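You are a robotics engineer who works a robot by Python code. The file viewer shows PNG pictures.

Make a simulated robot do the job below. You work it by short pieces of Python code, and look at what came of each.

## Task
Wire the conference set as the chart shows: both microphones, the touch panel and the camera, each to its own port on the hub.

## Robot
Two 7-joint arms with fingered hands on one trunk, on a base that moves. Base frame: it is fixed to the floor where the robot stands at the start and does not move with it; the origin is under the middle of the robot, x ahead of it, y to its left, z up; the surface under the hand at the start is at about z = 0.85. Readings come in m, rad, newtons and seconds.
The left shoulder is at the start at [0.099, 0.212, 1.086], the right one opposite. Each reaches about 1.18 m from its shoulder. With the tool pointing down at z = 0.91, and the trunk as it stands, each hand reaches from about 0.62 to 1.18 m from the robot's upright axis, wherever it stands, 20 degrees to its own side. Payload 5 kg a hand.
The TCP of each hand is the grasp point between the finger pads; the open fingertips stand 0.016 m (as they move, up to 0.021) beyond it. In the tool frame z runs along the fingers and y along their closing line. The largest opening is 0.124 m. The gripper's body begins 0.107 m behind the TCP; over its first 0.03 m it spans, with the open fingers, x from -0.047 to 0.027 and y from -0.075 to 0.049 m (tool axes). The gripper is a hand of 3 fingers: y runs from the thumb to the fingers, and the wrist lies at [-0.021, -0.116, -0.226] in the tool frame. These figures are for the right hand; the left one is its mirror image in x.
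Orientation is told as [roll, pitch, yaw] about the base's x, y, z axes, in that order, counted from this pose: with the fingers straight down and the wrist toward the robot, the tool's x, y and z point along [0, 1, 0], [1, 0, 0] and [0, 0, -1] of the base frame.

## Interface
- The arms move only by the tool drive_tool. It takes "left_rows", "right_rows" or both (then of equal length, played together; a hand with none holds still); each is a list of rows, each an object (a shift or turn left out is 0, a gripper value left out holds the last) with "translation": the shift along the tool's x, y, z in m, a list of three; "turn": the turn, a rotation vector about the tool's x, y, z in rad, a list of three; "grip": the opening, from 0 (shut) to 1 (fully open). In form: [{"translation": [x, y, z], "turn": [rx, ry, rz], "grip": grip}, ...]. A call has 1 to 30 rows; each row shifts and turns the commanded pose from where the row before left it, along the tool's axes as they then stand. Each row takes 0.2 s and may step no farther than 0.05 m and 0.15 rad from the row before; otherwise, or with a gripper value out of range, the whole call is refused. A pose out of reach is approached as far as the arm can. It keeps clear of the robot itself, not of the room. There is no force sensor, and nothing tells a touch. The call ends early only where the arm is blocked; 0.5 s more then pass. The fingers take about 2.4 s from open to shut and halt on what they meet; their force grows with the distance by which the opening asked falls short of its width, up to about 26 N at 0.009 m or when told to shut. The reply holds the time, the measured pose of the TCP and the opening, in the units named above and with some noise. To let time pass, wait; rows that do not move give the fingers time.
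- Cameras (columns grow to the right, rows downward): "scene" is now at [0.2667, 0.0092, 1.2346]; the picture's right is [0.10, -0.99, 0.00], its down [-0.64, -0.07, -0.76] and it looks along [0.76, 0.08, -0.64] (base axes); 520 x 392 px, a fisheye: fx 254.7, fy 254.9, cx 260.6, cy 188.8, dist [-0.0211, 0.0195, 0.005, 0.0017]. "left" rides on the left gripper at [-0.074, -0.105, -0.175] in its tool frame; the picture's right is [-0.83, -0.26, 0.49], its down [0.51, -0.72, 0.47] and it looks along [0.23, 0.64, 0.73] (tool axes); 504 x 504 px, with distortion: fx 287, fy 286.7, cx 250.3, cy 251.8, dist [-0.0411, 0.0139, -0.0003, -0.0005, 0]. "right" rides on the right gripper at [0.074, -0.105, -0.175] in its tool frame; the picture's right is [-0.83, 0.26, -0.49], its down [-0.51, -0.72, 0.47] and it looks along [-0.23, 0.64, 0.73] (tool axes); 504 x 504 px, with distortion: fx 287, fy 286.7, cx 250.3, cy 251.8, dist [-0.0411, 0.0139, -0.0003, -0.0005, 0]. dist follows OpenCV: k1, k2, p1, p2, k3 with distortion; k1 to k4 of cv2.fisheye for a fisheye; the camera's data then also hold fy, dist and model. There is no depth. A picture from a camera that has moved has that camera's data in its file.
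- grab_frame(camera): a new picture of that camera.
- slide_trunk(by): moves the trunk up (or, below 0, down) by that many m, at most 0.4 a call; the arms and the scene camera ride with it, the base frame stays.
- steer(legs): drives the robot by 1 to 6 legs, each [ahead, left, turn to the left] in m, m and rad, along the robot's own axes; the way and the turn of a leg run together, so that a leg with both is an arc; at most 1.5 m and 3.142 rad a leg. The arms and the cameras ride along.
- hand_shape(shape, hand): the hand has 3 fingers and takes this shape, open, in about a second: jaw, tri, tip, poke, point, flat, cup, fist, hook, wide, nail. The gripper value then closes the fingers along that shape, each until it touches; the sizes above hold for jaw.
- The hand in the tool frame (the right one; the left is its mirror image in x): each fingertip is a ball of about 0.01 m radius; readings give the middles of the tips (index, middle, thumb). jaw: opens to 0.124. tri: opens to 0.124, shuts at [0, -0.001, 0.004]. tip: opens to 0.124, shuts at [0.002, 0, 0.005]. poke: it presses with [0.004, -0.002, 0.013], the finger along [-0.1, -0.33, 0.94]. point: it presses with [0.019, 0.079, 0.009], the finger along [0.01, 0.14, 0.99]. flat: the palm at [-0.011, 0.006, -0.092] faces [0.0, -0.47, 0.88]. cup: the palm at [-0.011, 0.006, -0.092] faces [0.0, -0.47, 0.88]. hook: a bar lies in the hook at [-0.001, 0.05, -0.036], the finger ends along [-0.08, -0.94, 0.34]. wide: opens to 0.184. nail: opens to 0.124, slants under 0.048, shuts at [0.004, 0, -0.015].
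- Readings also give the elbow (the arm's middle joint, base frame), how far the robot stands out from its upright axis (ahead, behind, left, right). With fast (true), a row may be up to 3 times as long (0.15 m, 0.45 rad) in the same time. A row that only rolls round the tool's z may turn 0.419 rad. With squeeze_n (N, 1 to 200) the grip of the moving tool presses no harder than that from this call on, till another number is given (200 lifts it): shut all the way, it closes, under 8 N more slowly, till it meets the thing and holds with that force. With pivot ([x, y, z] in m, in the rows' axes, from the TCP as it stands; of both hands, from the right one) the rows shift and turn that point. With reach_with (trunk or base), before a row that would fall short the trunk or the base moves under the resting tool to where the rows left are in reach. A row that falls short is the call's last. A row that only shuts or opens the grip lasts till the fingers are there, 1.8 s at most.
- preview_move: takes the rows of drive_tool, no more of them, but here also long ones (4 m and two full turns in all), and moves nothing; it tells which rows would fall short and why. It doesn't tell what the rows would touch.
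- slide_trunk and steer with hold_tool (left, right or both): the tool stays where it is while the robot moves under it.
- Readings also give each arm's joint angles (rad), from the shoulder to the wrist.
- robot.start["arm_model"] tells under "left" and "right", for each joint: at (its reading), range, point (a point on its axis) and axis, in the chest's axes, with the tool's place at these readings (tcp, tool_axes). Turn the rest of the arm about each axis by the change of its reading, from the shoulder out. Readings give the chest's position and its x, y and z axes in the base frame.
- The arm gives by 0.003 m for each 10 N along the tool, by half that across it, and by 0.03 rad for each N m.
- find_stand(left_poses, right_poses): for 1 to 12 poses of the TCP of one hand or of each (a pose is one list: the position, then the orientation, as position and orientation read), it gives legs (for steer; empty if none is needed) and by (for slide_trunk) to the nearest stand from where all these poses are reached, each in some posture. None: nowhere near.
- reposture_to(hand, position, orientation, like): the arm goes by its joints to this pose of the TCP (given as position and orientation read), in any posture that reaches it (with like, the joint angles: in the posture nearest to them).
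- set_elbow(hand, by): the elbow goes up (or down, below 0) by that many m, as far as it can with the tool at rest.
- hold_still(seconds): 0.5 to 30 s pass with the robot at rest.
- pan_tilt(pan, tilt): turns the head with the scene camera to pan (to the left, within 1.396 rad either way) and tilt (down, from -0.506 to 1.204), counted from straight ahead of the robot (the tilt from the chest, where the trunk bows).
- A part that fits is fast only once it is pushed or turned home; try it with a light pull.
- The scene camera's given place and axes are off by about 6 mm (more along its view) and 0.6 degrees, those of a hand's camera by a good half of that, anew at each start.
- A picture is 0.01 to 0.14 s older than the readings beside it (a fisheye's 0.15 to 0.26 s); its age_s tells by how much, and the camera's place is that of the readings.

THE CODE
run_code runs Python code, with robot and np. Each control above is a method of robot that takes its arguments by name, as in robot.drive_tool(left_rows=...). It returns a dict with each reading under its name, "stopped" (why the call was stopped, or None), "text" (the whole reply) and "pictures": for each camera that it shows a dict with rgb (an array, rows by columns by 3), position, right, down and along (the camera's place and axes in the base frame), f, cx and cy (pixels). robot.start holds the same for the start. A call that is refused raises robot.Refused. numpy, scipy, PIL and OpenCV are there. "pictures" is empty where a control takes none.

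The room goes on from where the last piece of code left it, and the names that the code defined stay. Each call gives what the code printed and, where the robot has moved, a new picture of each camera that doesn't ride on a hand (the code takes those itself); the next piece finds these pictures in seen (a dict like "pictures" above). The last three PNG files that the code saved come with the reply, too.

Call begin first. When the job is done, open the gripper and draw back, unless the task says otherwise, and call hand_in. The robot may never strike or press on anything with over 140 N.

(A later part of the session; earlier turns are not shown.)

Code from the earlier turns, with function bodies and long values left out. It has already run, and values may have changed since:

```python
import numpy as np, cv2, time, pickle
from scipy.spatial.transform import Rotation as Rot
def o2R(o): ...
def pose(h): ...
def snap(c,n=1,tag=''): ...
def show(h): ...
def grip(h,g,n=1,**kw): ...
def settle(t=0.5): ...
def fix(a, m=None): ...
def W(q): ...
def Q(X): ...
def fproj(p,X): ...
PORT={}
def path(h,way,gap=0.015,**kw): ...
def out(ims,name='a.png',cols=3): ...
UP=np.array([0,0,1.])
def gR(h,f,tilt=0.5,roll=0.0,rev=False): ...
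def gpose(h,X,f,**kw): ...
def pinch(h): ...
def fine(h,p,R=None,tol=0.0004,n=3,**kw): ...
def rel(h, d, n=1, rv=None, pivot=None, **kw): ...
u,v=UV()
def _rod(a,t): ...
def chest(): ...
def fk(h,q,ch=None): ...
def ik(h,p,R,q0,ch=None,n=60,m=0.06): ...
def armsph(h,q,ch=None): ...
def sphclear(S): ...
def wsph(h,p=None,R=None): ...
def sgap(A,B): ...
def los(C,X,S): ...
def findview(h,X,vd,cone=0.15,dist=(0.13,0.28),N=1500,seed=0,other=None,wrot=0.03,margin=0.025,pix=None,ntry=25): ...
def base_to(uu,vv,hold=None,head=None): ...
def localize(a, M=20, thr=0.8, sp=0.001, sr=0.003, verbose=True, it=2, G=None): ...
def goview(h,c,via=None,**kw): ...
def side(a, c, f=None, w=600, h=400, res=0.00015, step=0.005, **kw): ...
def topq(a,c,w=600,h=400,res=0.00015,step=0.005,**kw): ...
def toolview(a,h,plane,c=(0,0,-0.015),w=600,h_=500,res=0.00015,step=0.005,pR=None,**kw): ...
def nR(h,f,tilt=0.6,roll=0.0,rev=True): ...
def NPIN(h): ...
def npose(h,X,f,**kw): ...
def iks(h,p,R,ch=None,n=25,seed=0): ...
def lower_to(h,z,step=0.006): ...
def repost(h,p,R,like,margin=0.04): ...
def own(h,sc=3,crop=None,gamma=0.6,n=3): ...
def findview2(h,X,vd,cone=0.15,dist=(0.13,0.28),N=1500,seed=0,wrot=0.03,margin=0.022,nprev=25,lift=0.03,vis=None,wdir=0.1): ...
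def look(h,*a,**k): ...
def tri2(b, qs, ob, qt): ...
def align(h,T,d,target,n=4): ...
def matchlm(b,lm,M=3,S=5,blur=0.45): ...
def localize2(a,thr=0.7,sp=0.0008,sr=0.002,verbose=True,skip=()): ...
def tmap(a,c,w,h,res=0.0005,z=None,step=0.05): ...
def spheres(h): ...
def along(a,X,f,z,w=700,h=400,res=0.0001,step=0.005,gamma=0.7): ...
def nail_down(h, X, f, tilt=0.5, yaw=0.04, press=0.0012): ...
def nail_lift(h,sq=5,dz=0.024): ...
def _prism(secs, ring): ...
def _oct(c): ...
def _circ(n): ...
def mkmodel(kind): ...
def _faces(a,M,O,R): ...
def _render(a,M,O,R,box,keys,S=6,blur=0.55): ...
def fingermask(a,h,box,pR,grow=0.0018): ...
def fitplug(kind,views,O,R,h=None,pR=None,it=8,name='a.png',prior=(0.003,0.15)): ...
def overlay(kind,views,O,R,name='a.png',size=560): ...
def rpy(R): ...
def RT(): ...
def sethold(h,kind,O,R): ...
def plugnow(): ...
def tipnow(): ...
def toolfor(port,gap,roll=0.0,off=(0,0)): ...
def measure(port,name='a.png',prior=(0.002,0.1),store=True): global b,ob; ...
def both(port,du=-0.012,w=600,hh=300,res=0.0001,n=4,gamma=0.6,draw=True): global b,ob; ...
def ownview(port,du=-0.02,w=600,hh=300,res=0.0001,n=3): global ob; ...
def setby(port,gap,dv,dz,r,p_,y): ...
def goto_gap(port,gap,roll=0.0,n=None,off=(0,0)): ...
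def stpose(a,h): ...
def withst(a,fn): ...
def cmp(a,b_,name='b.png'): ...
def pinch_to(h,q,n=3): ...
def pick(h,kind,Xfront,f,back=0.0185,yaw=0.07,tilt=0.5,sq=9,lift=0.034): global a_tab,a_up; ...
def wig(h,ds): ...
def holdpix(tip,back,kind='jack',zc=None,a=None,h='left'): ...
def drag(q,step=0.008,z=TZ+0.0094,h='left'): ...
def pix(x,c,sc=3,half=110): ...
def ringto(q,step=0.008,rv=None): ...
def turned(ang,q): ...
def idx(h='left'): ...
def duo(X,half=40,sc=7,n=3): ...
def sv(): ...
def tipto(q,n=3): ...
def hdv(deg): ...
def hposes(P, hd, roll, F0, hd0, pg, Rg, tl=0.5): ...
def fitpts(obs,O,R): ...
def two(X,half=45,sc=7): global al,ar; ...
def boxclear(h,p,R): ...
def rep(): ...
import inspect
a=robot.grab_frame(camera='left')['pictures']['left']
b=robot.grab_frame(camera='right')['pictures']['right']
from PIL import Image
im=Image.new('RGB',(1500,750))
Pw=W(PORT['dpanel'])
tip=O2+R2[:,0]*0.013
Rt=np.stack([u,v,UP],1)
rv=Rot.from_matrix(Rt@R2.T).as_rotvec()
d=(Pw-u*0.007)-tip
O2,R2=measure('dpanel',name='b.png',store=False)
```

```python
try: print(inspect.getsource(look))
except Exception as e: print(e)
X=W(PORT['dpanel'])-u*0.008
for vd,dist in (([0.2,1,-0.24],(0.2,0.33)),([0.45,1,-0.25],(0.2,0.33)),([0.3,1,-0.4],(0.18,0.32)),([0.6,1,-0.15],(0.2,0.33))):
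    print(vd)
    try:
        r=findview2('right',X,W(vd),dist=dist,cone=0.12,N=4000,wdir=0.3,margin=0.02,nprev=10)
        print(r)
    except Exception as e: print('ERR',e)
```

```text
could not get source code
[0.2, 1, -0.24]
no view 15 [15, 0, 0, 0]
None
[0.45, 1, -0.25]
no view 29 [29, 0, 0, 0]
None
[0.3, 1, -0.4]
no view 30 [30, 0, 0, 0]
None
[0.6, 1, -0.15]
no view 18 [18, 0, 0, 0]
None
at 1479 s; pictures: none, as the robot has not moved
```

```python
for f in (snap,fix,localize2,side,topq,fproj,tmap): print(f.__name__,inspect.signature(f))
ims=both('dpanel',du=-0.008,w=700,hh=500,res=0.00005,n=8,gamma=0.6,draw=False)
print(type(ims),[type(i) for i in ims])
o=[]
for i in ims:
    A=np.asarray(i).astype(float)
    lo,hi=np.percentile(A[:, :, :].mean(2),[3,75])
    o.append(Image.fromarray(np.clip((A-lo)/(hi-lo+25)*200+20,0,255).astype(np.uint8)) if not isinstance(i,np.ndarray) else np.clip((A-lo)/(hi-lo+25)*200+20,0,255).astype(np.uint8))
out(o,'a.png',2)
```

```text
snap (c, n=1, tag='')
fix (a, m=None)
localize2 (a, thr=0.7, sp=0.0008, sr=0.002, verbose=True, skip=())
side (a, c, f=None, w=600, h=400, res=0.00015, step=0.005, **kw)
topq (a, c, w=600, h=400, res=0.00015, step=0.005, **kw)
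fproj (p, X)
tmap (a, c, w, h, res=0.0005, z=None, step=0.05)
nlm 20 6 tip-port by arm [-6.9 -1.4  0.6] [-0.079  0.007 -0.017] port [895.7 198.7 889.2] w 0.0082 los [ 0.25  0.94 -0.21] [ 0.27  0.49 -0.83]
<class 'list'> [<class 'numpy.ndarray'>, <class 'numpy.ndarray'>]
at 1479 s; pictures: a.png
```

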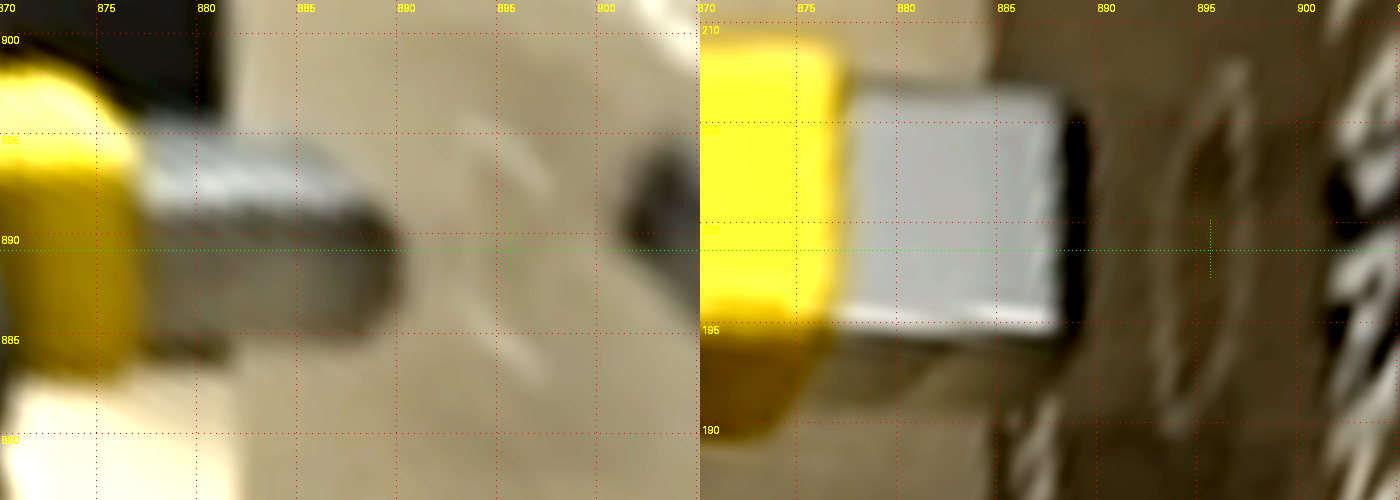

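```python
def stretch(ims,p=(3,75)):
    o=[]
    for i in ims:
        A=np.asarray(i).astype(float)
        lo,hi=np.percentile(A.mean(2),p)
        o.append(np.clip((A-lo)/(hi-lo+25)*200+20,0,255).astype(np.uint8))
    return o
rel('left',u*0.0052,4); settle(0.7); show('left')
out(stretch(both('dpanel',du=-0.008,w=700,hh=500,res=0.00005,n=8,gamma=0.6,draw=False)),'a.png',2)
```

```text
left p [0.8305 0.2908 0.8929] o [-0.612, -0.001, 1.78] w 0.0082 q [-0.721, 2.377, 1.183, 1.812, 0.922, -1.726, 2.923] elb [0.4158, 0.4604, 1.1687] t 1481.4
nlm 19 4 tip-port by arm [-1.9 -2.1  0.6] [-0.079  0.007 -0.017] port [895.7 198.7 889.2] w 0.0082 los [ 0.25  0.94 -0.21] [ 0.25  0.49 -0.83]
at 1481 s; pictures: scene, a.png
```

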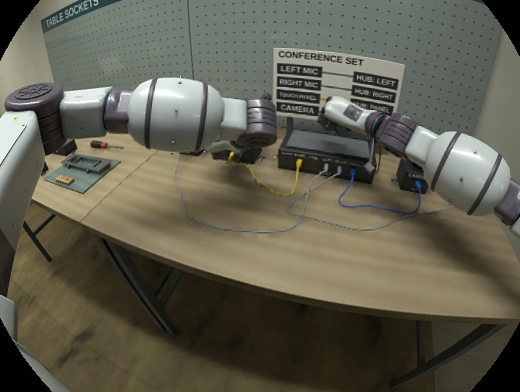

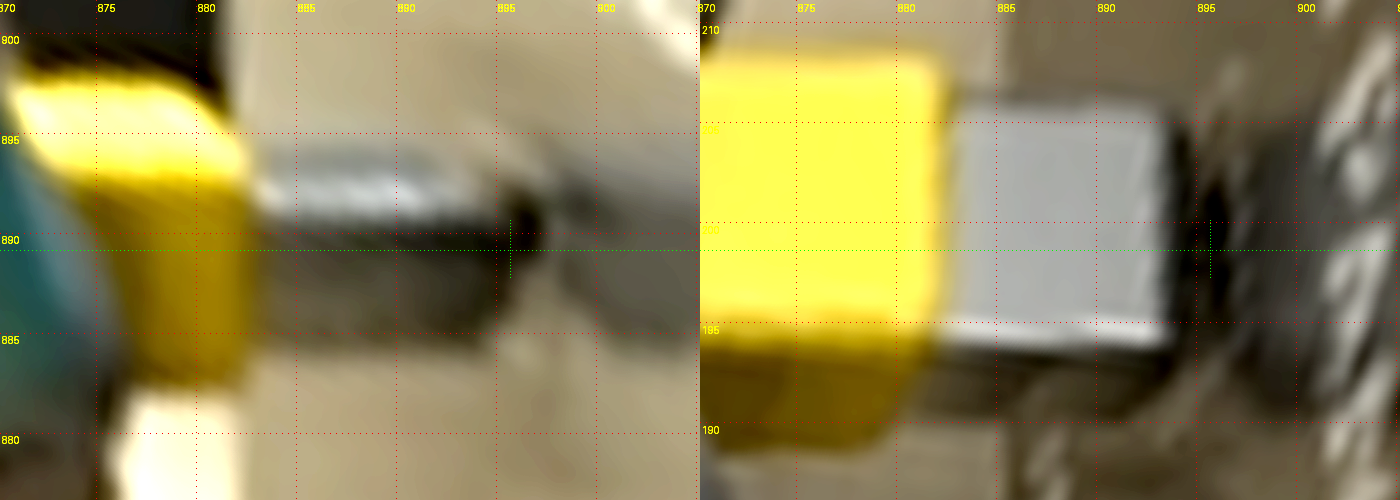

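```python
rel('left',v*0.0005+UP*0.0004,2); settle(0.5)
for k in range(3):
    rel('left',u*0.0018+v*0.0001,2); settle(0.5); show('left')
out(stretch(both('dpanel',du=-0.008,w=700,hh=500,res=0.00005,n=6,gamma=0.6,draw=False)),'a.png',2)
```

```text
left p [0.8315 0.291  0.8921] o [-0.612, -0.001, 1.78] w 0.0082 q [-0.721, 2.377, 1.183, 1.808, 0.922, -1.724, 2.922] elb [0.4151, 0.4574, 1.1746] t 1483.6
left p [0.8337 0.2919 0.8934] o [-0.612, -0.001, 1.78] w 0.0082 q [-0.721, 2.379, 1.183, 1.805, 0.922, -1.723, 2.92] elb [0.4173, 0.4537, 1.1727] t 1484.6
left p [0.8348 0.2927 0.8921] o [-0.612, -0.001, 1.78] w 0.0082 q [-0.721, 2.379, 1.183, 1.799, 0.922, -1.719, 2.916] elb [0.4134, 0.4582, 1.1735] t 1485.8
nlm 18 2 tip-port by arm [ 2.6 -0.7 -0.2] [-0.079  0.007 -0.017] port [895.7 198.7 889.2] w 0.0082 los [ 0.25  0.94 -0.21] [ 0.24  0.49 -0.84]
at 1486 s; pictures: scene, a.png
```

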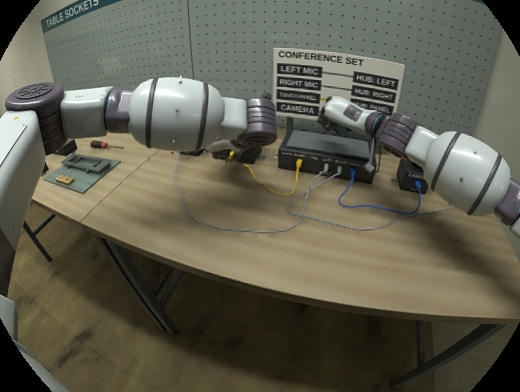

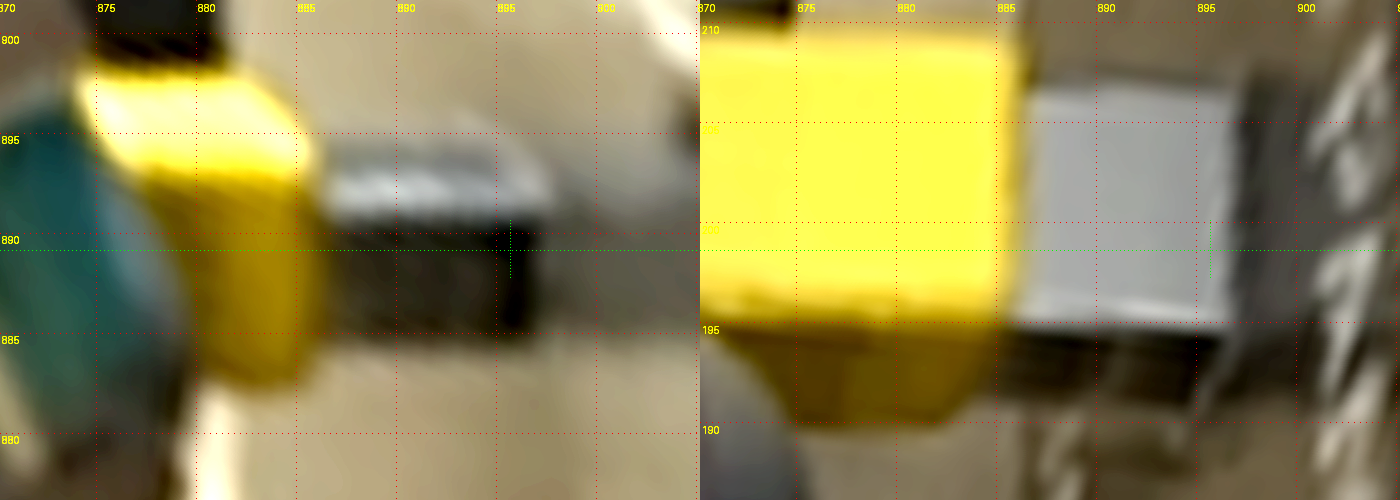

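```python
rel('left',u*0.002,2); settle(0.5); show('left')
rel('left',u*0.0025,2,squeeze_n=15); settle(0.5); show('left')
rel('left',u*0.0025,2); settle(0.5); show('left')
out(stretch(both('dpanel',du=-0.012,w=700,hh=400,res=0.00008,n=4,gamma=0.6,draw=False)),'a.png',2)
```

```text
left p [0.8353 0.2931 0.8922] o [-0.611, 0.0, 1.781] w 0.0082 q [-0.721, 2.382, 1.183, 1.794, 0.922, -1.717, 2.915] elb [0.4169, 0.4573, 1.1719] t 1486.9
left p [0.8388 0.2929 0.8929] o [-0.613, -0.001, 1.78] w 0.0054 q [-0.721, 2.386, 1.183, 1.787, 0.923, -1.716, 2.911] elb [0.4181, 0.4524, 1.1739] t 1488.1
left p [0.8407 0.2938 0.8927] o [-0.609, 0.0, 1.779] w 0.0051 q [-0.723, 2.389, 1.183, 1.78, 0.923, -1.712, 2.909] elb [0.417, 0.4531, 1.1717] t 1489.3
nlm 17 3 tip-port by arm [ 8.5 -0.3  0.3] [-0.081  0.01  -0.018] port [895.7 198.7 889.2] w 0.0051 los [ 0.25  0.95 -0.22] [ 0.19  0.5  -0.84]
at 1489 s; pictures: scene, a.png
```

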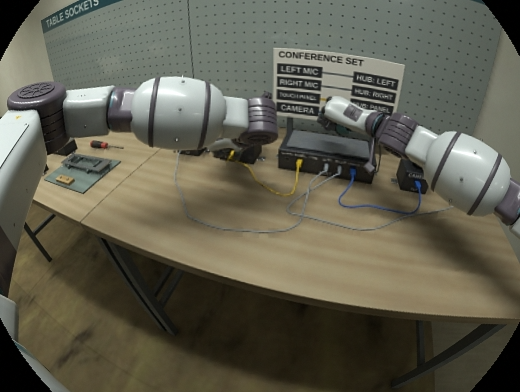

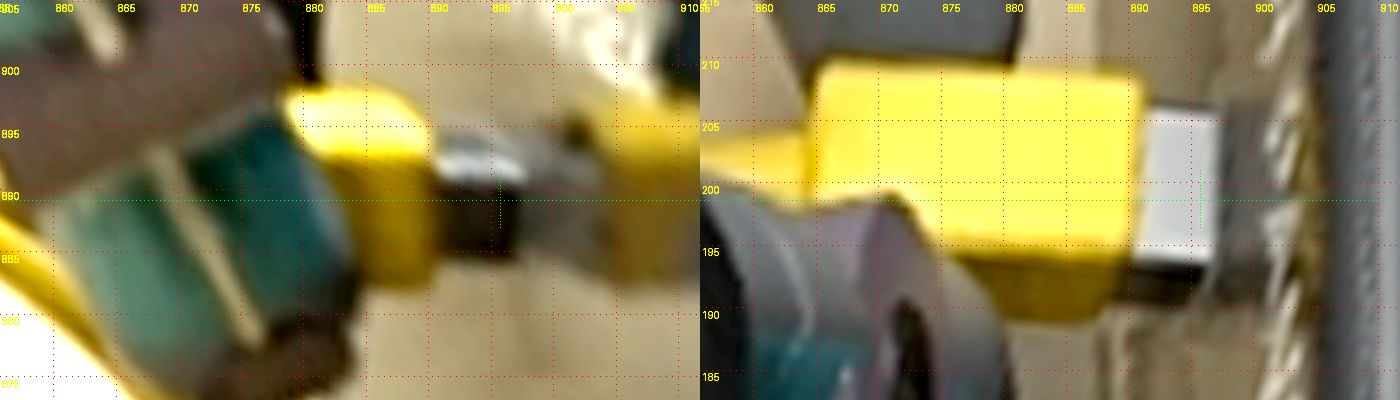

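```python
ims=[]
for k in range(2):
    rel('left',u*0.0025,2); settle(0.5); show('left')
    rel('left',u*0.002,2); settle(0.5); show('left')
    ims+=stretch(both('dpanel',du=-0.012,w=700,hh=400,res=0.00008,n=3,gamma=0.6,draw=False))
out(ims,'a.png',2)
```

```text
left p [0.8409 0.294  0.8932] o [-0.609, 0.0, 1.781] w 0.0051 q [-0.723, 2.389, 1.183, 1.777, 0.925, -1.71, 2.906] elb [0.4169, 0.4516, 1.1704] t 1490.4
left p [0.8428 0.2945 0.8925] o [-0.61, 0.001, 1.781] w 0.0051 q [-0.723, 2.393, 1.183, 1.772, 0.927, -1.709, 2.906] elb [0.42, 0.4551, 1.1731] t 1491.4
nlm 17 3 tip-port by arm [10.7  0.3  0.1] [-0.082  0.009 -0.016] port [895.7 198.7 889.2] w 0.0051 los [ 0.25  0.94 -0.22] [ 0.18  0.49 -0.85]
left p [0.8444 0.2952 0.8934] o [-0.61, 0.001, 1.781] w 0.005 q [-0.723, 2.395, 1.183, 1.765, 0.929, -1.707, 2.901] elb [0.4255, 0.4499, 1.1725] t 1492.7
left p [0.8455 0.2939 0.8938] o [-0.607, 0.0, 1.781] w 0.005 q [-0.723, 2.396, 1.183, 1.761, 0.93, -1.705, 2.899] elb [0.4255, 0.4499, 1.1725] t 1493.8
nlm 17 3 tip-port by arm [13.3 -0.6  1.3] [-0.081  0.012 -0.016] port [895.7 198.7 889.2] w 0.005 los [ 0.25  0.94 -0.22] [ 0.17  0.5  -0.85]
at 1494 s; pictures: scene, a.png
```

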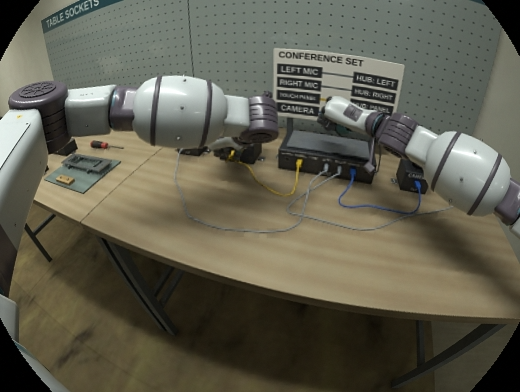

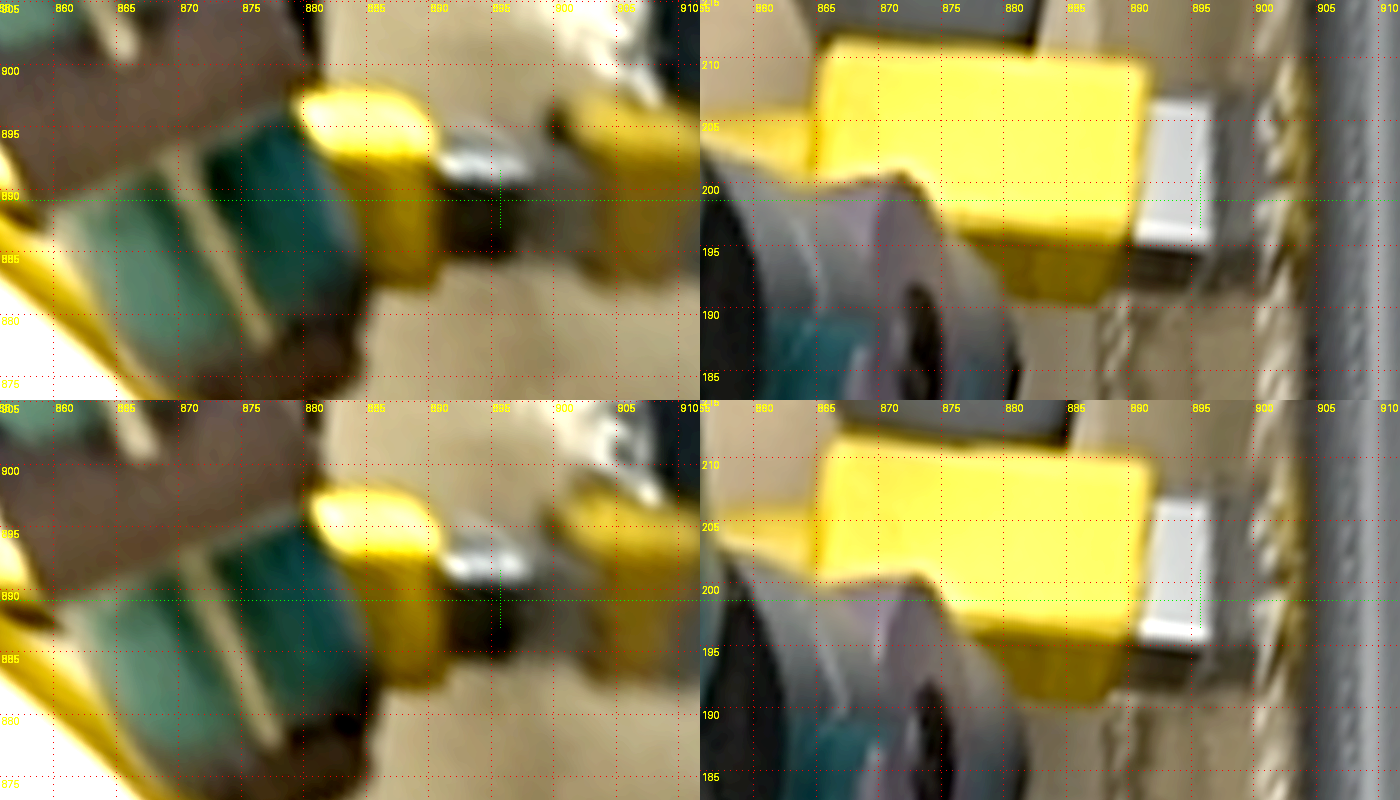

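```python
ims=[]
rel('left',-v*0.0012,2); settle(0.5)
for k in range(2):
    rel('left',u*0.0025-v*0.0002,2); settle(0.5); show('left')
    ims+=stretch(both('dpanel',du=-0.012,w=700,hh=400,res=0.00008,n=3,gamma=0.6,draw=False))
out(ims,'a.png',2)
```

```text
left p [0.8498 0.2937 0.8936] o [-0.61, -0.003, 1.783] w 0.005 q [-0.724, 2.403, 1.183, 1.751, 0.929, -1.703, 2.897] elb [0.4224, 0.4474, 1.1739] t 1496.2
nlm 15 3 tip-port by arm [17.6 -1.2  1.2] [-0.078  0.009 -0.014] port [895.7 198.7 889.2] w 0.005 los [ 0.25  0.94 -0.22] [ 0.15  0.5  -0.85]
left p [0.85   0.2928 0.8928] o [-0.607, -0.001, 1.784] w 0.005 q [-0.724, 2.405, 1.183, 1.745, 0.93, -1.702, 2.894] elb [0.4246, 0.449, 1.1732] t 1497.4
nlm 15 1 tip-port by arm [17.7 -2.1  0.3] [-0.08   0.012 -0.013] port [895.7 198.7 889.2] w 0.005 los [ 0.25  0.94 -0.22] [ 0.14  0.5  -0.85]
at 1497 s; pictures: scene, a.png
```

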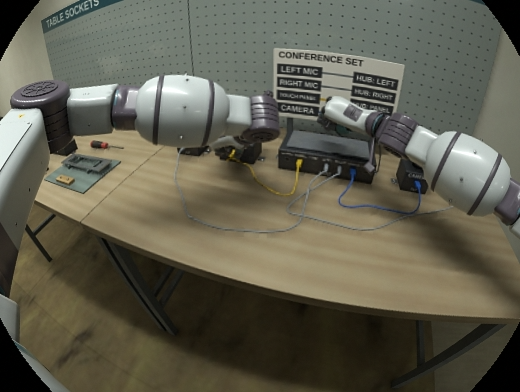

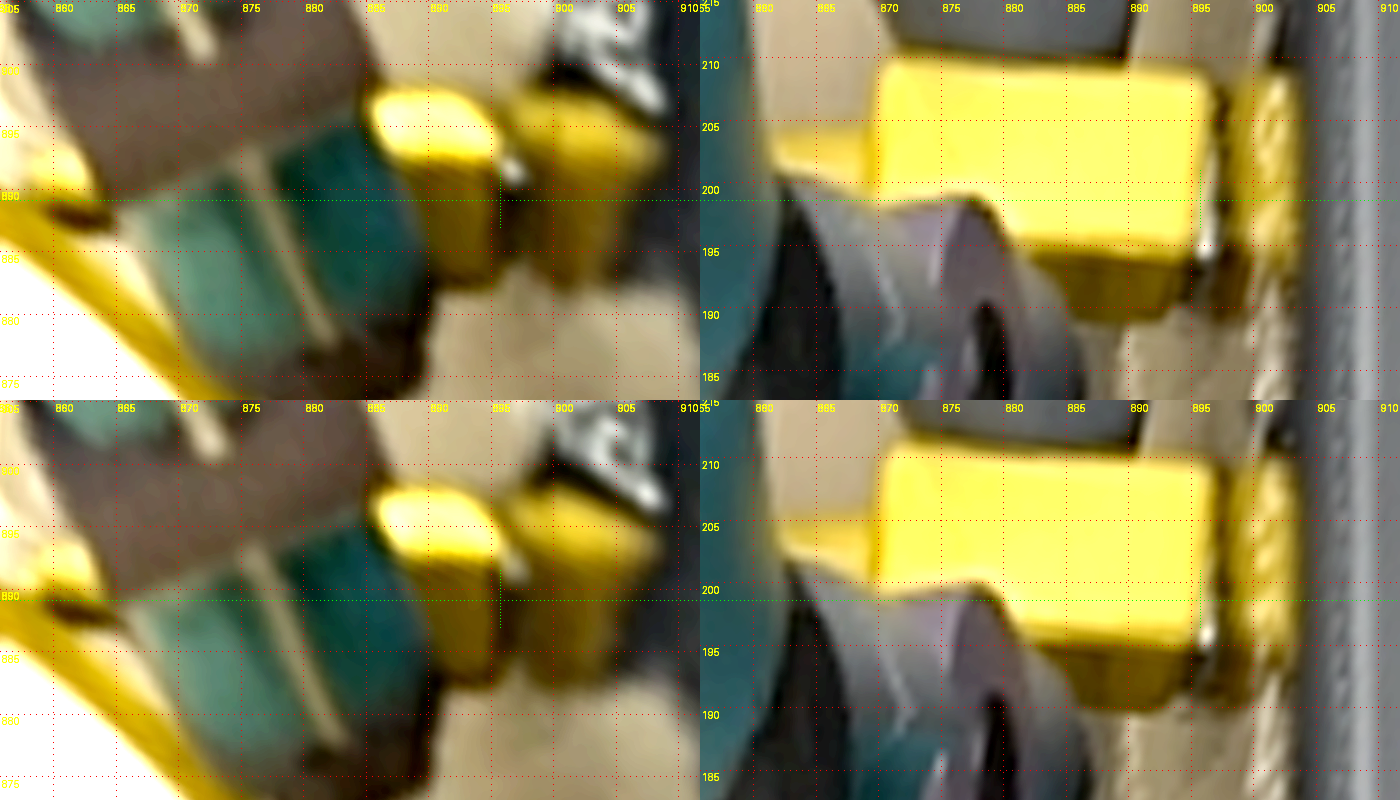

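```python
ims=[]
rel('left',u*0.002,2); settle(0.5); show('left')
ims+=stretch(both('dpanel',du=-0.012,w=700,hh=400,res=0.00008,n=3,gamma=0.6,draw=False))
rel('left',-u*0.0055,3); settle(0.5); show('left')
rel('left',-u*0.0001,2,squeeze_n=5); settle(0.6); show('left')
rel('left',-u*0.004,3); settle(0.6); show('left')
ims+=stretch(both('dpanel',du=-0.012,w=700,hh=400,res=0.00008,n=3,gamma=0.6,draw=False))
out(ims,'a.png',2)
```

```text
left p [0.853  0.2929 0.8936] o [-0.607, -0.001, 1.784] w 0.0047 q [-0.724, 2.409, 1.183, 1.74, 0.932, -1.702, 2.894] elb [0.4255, 0.4457, 1.1686] t 1498.4
nlm 16 2 tip-port by arm [20.7 -2.3  1.1] [-0.08   0.012 -0.013] port [895.7 198.7 889.2] w 0.0047 los [ 0.25  0.94 -0.22] [ 0.14  0.5  -0.86]
left p [0.8509 0.2929 0.8939] o [-0.61, -0.003, 1.785] w 0.0048 q [-0.723, 2.405, 1.182, 1.749, 0.93, -1.703, 2.901] elb [0.4271, 0.4447, 1.1717] t 1499.7
left p [0.8512 0.2929 0.8936] o [-0.61, -0.003, 1.785] w 0.0056 q [-0.723, 2.405, 1.182, 1.747, 0.93, -1.703, 2.901] elb [0.4271, 0.4447, 1.1717] t 1501.2
left p [0.8494 0.2932 0.8919] o [-0.613, -0.002, 1.782] w 0.0041 q [-0.721, 2.402, 1.18, 1.756, 0.927, -1.703, 2.904] elb [0.4238, 0.4486, 1.1693] t 1502.7
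nlm 15 1 tip-port by arm [17.1 -1.7 -0.4] [-0.078  0.006 -0.015] port [895.7 198.7 889.2] w 0.0041 los [ 0.24  0.95 -0.21] [ 0.15  0.51 -0.85]
at 1503 s; pictures: scene, a.png
```

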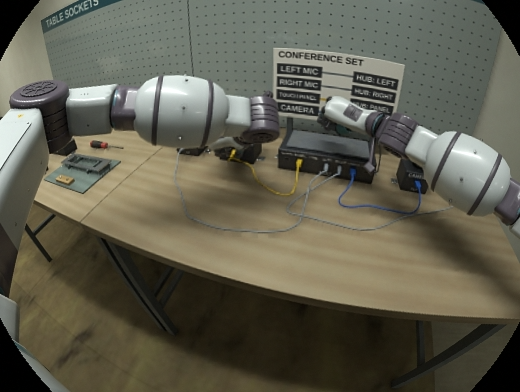

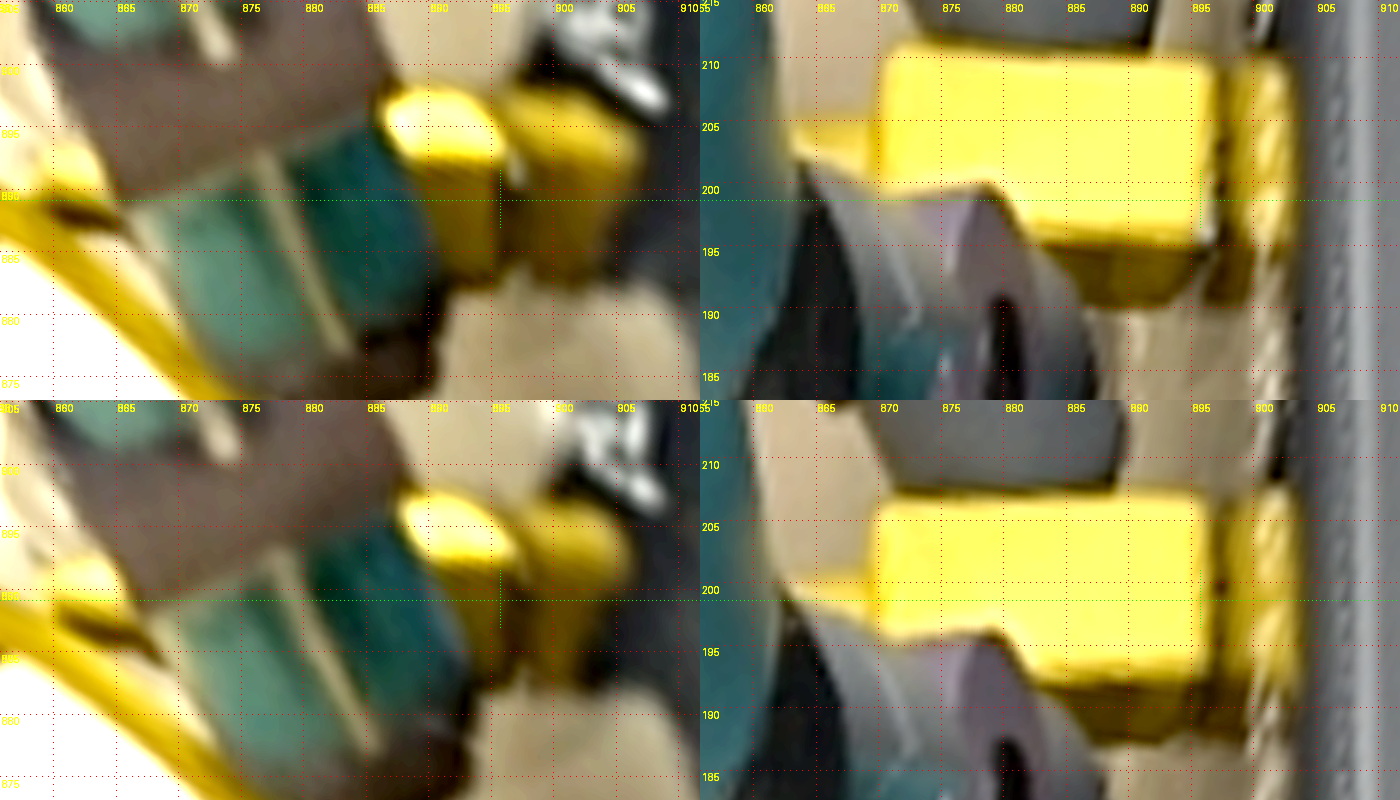

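```python
ims=[]
rel('left',-u*0.004,3); settle(0.6); show('left')
ims+=stretch(both('dpanel',du=-0.012,w=700,hh=400,res=0.00008,n=3,gamma=0.6,draw=False))
grip('left',0.25,squeeze_n=200); settle(0.6); show('left')
ims+=stretch(both('dpanel',du=-0.012,w=700,hh=400,res=0.00008,n=3,gamma=0.6,draw=False))
out(ims,'a.png',2)
```

```text
left p [0.8465 0.2916 0.8921] o [-0.613, -0.002, 1.782] w 0.004 q [-0.721, 2.398, 1.178, 1.765, 0.927, -1.705, 2.909] elb [0.4205, 0.4518, 1.1702] t 1504.1
nlm 16 1 tip-port by arm [14.1 -3.  -0.2] [-0.078  0.006 -0.015] port [895.7 198.7 889.2] w 0.004 los [ 0.24  0.95 -0.21] [ 0.16  0.51 -0.85]
left width 0.0333 tips [[-0.0015, 0.0256, 0.0044], [0.0123, -0.0044, -0.057], [-0.0006, -0.0274, 0.003]]
left p [0.8453 0.2934 0.8924] o [-0.612, -0.003, 1.783] w 0.0335 q [-0.721, 2.398, 1.178, 1.766, 0.927, -1.707, 2.909] elb [0.4205, 0.4518, 1.1702] t 1505.8
nlm 16 2 tip-port by arm [13.1 -1.   0.1] [-0.077  0.007 -0.014] port [895.7 198.7 889.2] w 0.0335 los [ 0.24  0.95 -0.21] [ 0.17  0.5  -0.85]
at 1506 s; pictures: scene, a.png
```

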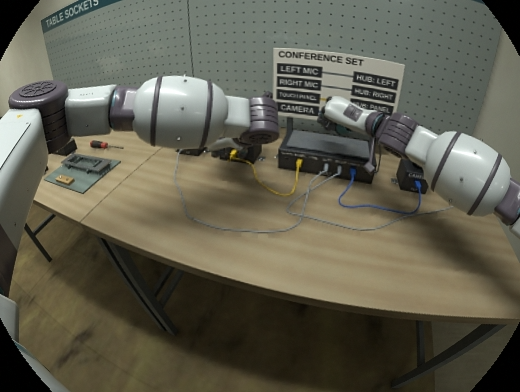

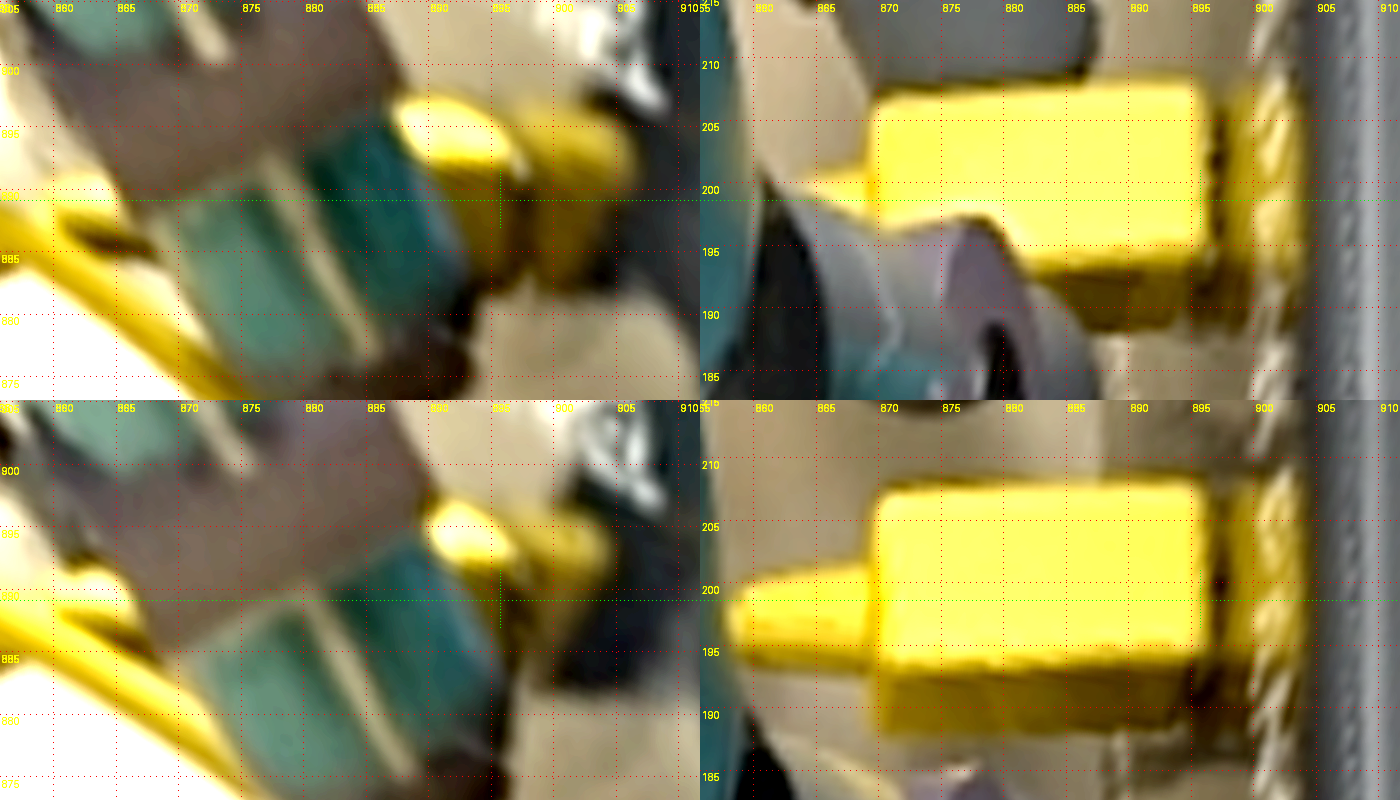

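```python
rel('left',-u*0.008+UP*0.02,4); settle(0.5); show('left')
rel('left',UP*0.05-u*0.04,5); settle(0.6); show('left')
a=robot.grab_frame(camera='left')['pictures']['left'];b=robot.grab_frame(camera='right')['pictures']['right']
im=Image.new('RGB',(1500,750))
im.paste(Image.fromarray(a['rgb']).resize((750,750),Image.LANCZOS),(0,0));im.paste(Image.fromarray(b['rgb'][:250,:250]).resize((750,750),Image.LANCZOS),(750,0));im.save('c.png')
```

```text
left p [0.8381 0.2908 0.9113] o [-0.612, -0.003, 1.783] w 0.0335 q [-0.7, 2.382, 1.199, 1.794, 0.939, -1.737, 2.896] elb [0.4128, 0.4561, 1.1775] t 1507.4
left p [0.7965 0.2867 0.9612] o [-0.61, -0.002, 1.784] w 0.0335 q [-0.616, 2.33, 1.216, 1.909, 0.997, -1.815, 2.899] elb [0.392, 0.4732, 1.2057] t 1509.7
at 1510 s; pictures: scene, c.png
```

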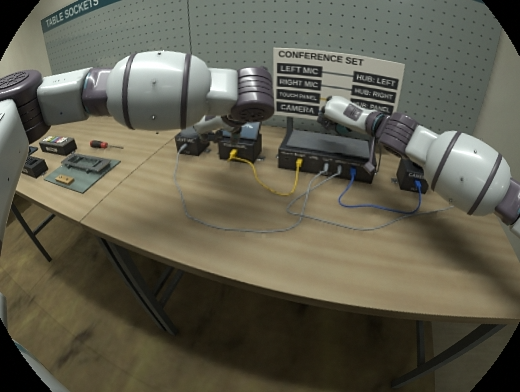

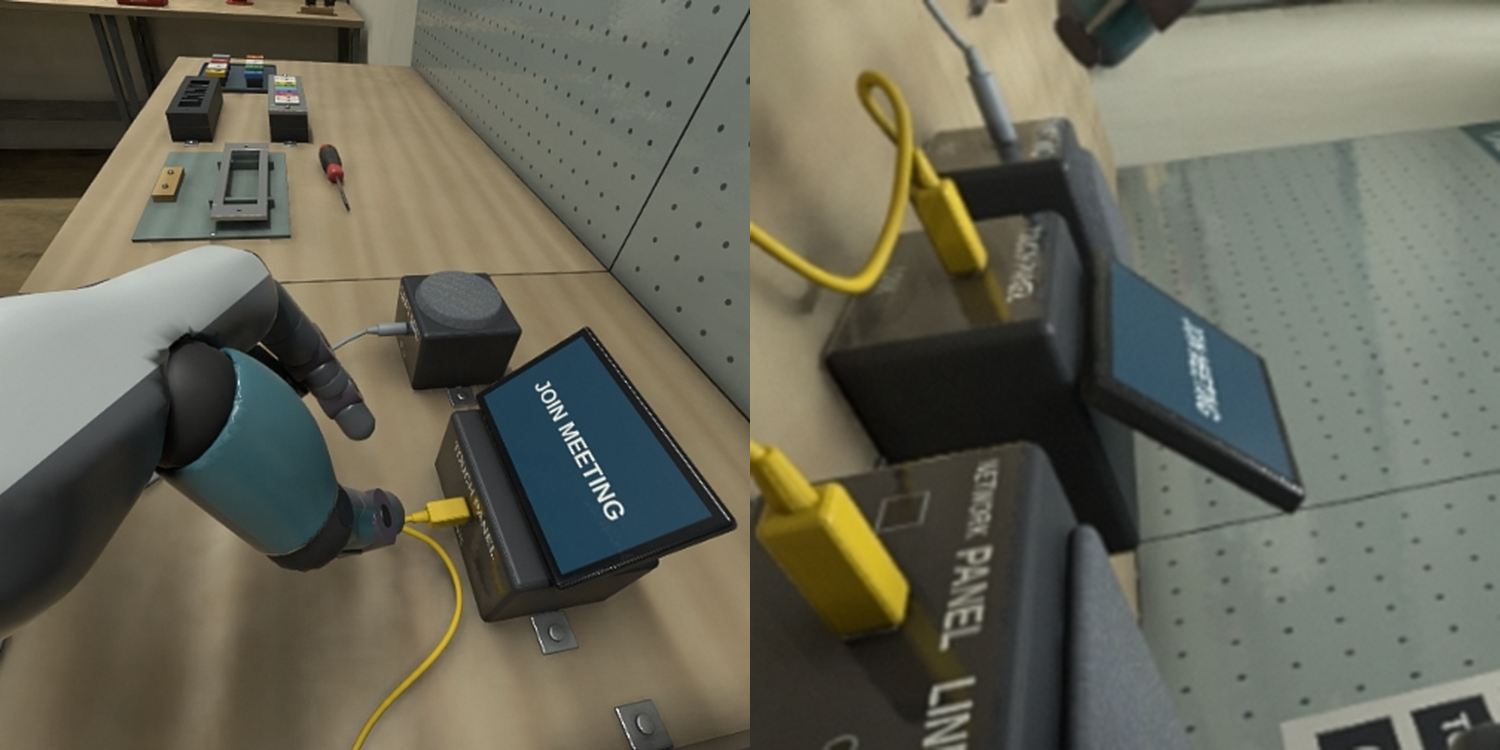

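```python
p,R=pose('right')
path('right',[(p+UP*0.05-u*0.03-v*0.12,R),(W([0.78,-0.109-0.29,1.11]),o2R([-0.5,-0.4,1.4]))],step=0.04,rot=0.12)
p,R=pose('left')
path('left',[(p+UP*0.04-u*0.02,R),(W([0.72,-0.109+0.42,1.06]),o2R([-0.3,0,0.4]))],rot=0.12)
settle(0.6); show('left'); show('right')
a=robot.grab_frame(camera='left')['pictures']['left'];b=robot.grab_frame(camera='right')['pictures']['right']
im=Image.new('RGB',(1500,750))
im.paste(Image.fromarray(a['rgb']).resize((750,750),Image.LANCZOS),(0,0));im.paste(Image.fromarray(b['rgb']).resize((750,750),Image.LANCZOS),(750,0));im.save('c.png')
```

```text
right at [ 0.8182 -0.3102  1.111 ] err mm [-0.9  0.8  1. ] rot [ 0.003 -0.006 -0.006] w 0.0001 clear 0.050 ('chart', 3)
left at [0.681  0.3888 1.0616] err mm [-0.5  0.6  1.6] rot [ 0.005 -0.004 -0.002] w 0.0336 clear 0.050 ('panel', 2)
left p [0.6811 0.3884 1.0613] o [-0.296, -0.005, 0.4] w 0.0336 q [-0.278, 1.758, 1.196, 1.96, 1.447, -1.171, 1.002] elb [0.1418, 0.5854, 1.1693] t 1516.8
right p [ 0.8162 -0.3108  1.1099] o [-0.506, -0.404, 1.396] w 0.0001 q [0.267, 2.231, 0.26, 1.859, 0.225, 0.433, 1.243] elb [0.3082, -0.6631, 1.3707] t 1516.8
at 1517 s; pictures: scene, c.png
```

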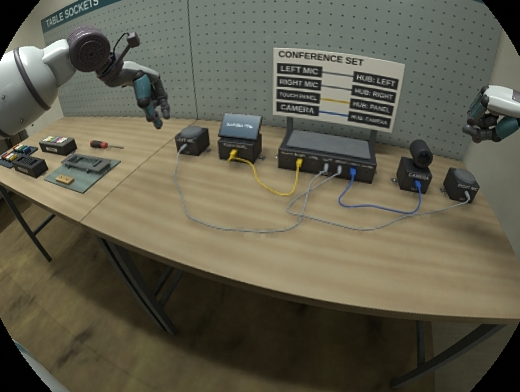

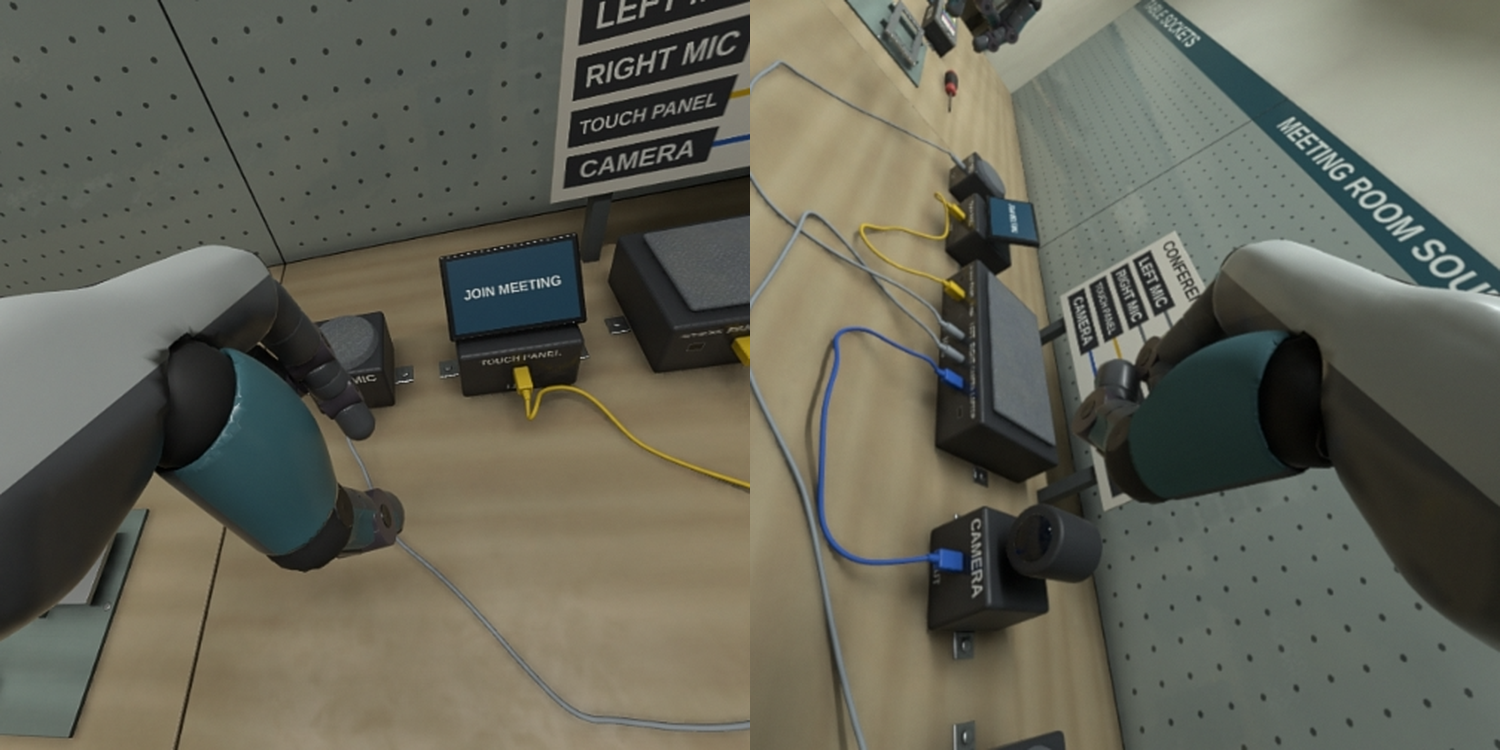

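```python
X=W([0.885,-0.09,0.889])
look('right',X,W([0.12,0.15,-1]),dist=(0.17,0.28),cone=0.2,N=3000,wdir=0.2,margin=0.03,nprev=15)
settle(0.6)
b=snap('right',4)
try:
    b=fix(b)
except Exception as e: print('fix',e)
print(type(b), b.keys() if hasattr(b,'keys') else '')
Image.fromarray(np.asarray(b['rgb']).astype(np.uint8)).resize((1000,1000),Image.LANCZOS).save('c.png')
out([tmap(b,(0.885,-0.085),1400,450,res=0.00015,z=0.8892,step=0.01)],'a.png',1)
```

```text
view d=0.231 w [ 0.31  0.16 -0.94] pix [102. 406.] p [ 0.9228 -0.1957  0.9313] o [ 0.34 -0.14 -0.37] q [-0.62  2.55  1.16  1.7   0.94 -1.07  1.93] [28, 0, 0, 0]
right at [ 0.94   -0.0942  0.9285] err mm [ 1.3 -1.  -2.8] rot [0.001 0.009 0.008] w 0.0001 clear 0.030 ('hub', 13)
arm clear 0.152 [-0.665, 2.538, 1.192, 1.689, 0.935, -1.082, 1.895]
<class 'dict'> dict_keys(['position', 'right', 'down', 'along', 'f', 'cx', 'cy', 'fy', 'dist', 'model', 'age_s', 'rgb', 'cam', 'tag', 'id', 'st', 'fixed'])
at 1522 s; pictures: scene, c.png, a.png
```

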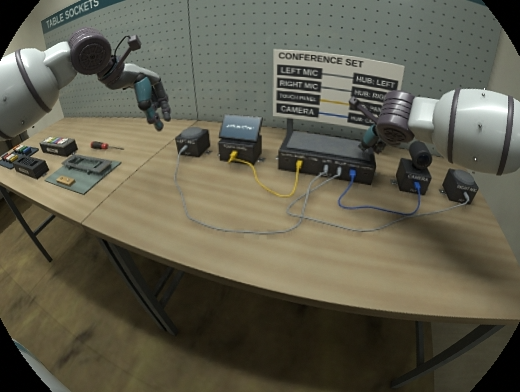

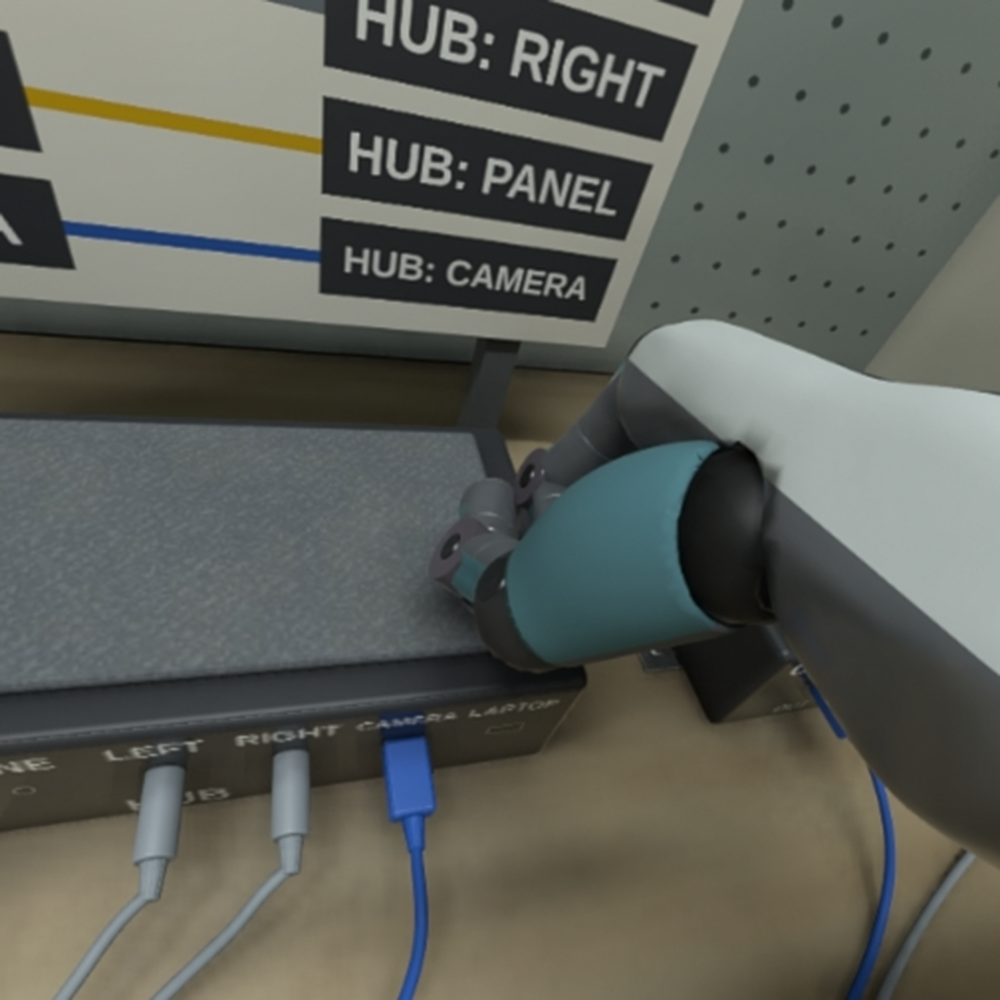

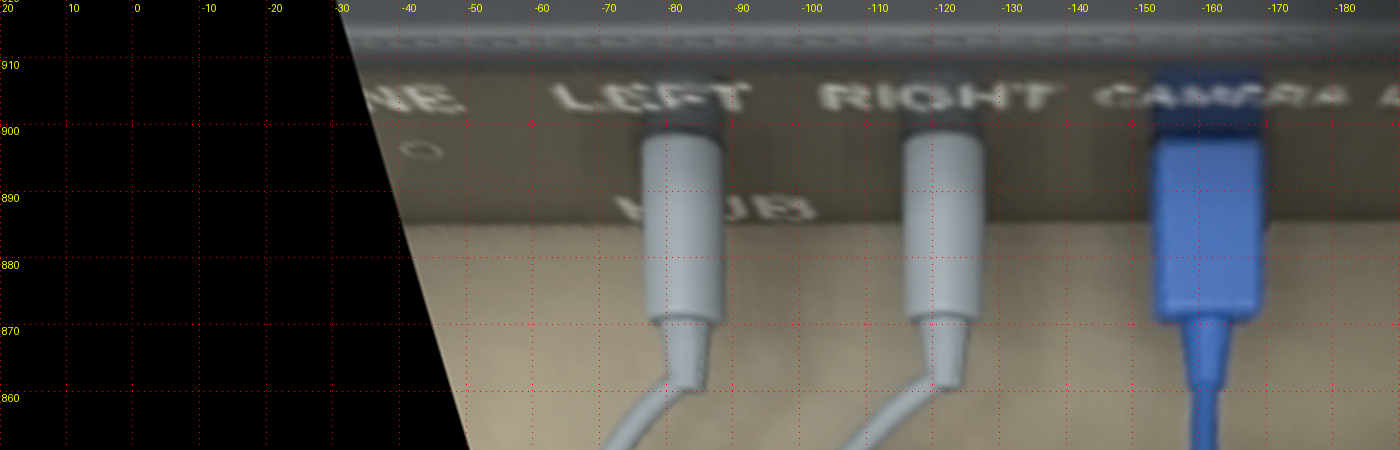

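```python
p,R=pose('right')
path('right',[(p+UP*0.07-u*0.03,R)],step=0.04,rot=0.12)
X=W([0.885,-0.45,0.889])
look('right',X,W([0.2,0.0,-1]),dist=(0.24,0.34),cone=0.25,N=3000,wdir=0.1,margin=0.035,nprev=15)
settle(0.6)
b=fix(snap('right',4))
Image.fromarray(np.asarray(b['rgb']).astype(np.uint8)).resize((1000,1000),Image.LANCZOS).save('c.png')
out([tmap(b,(0.885,-0.362),600,450,res=0.00015,z=0.8892,step=0.01),tmap(b,(0.885,-0.542),600,450,res=0.00015,z=0.8892,step=0.01)],'a.png',2)
```

```text
right at [ 0.9085 -0.0956  1.    ] err mm [-1.9  2.   1.5] rot [0. 0. 0.] w 0.0001 clear 0.032 ('chart', 8)
view d=0.241 w [ 0.21 -0.07 -0.98] pix [ 98. 418.] p [ 0.8776 -0.561   0.9535] o [ 0.19 -0.13 -0.84] q [-0.51  2.15  1.06  1.69  0.99 -1.3   1.79] [0, 0, 0, 0]
arm clear 0.180 [-0.515, 2.142, 1.07, 1.695, 0.981, -1.311, 1.794]
at 1529 s; pictures: scene, c.png, a.png
```

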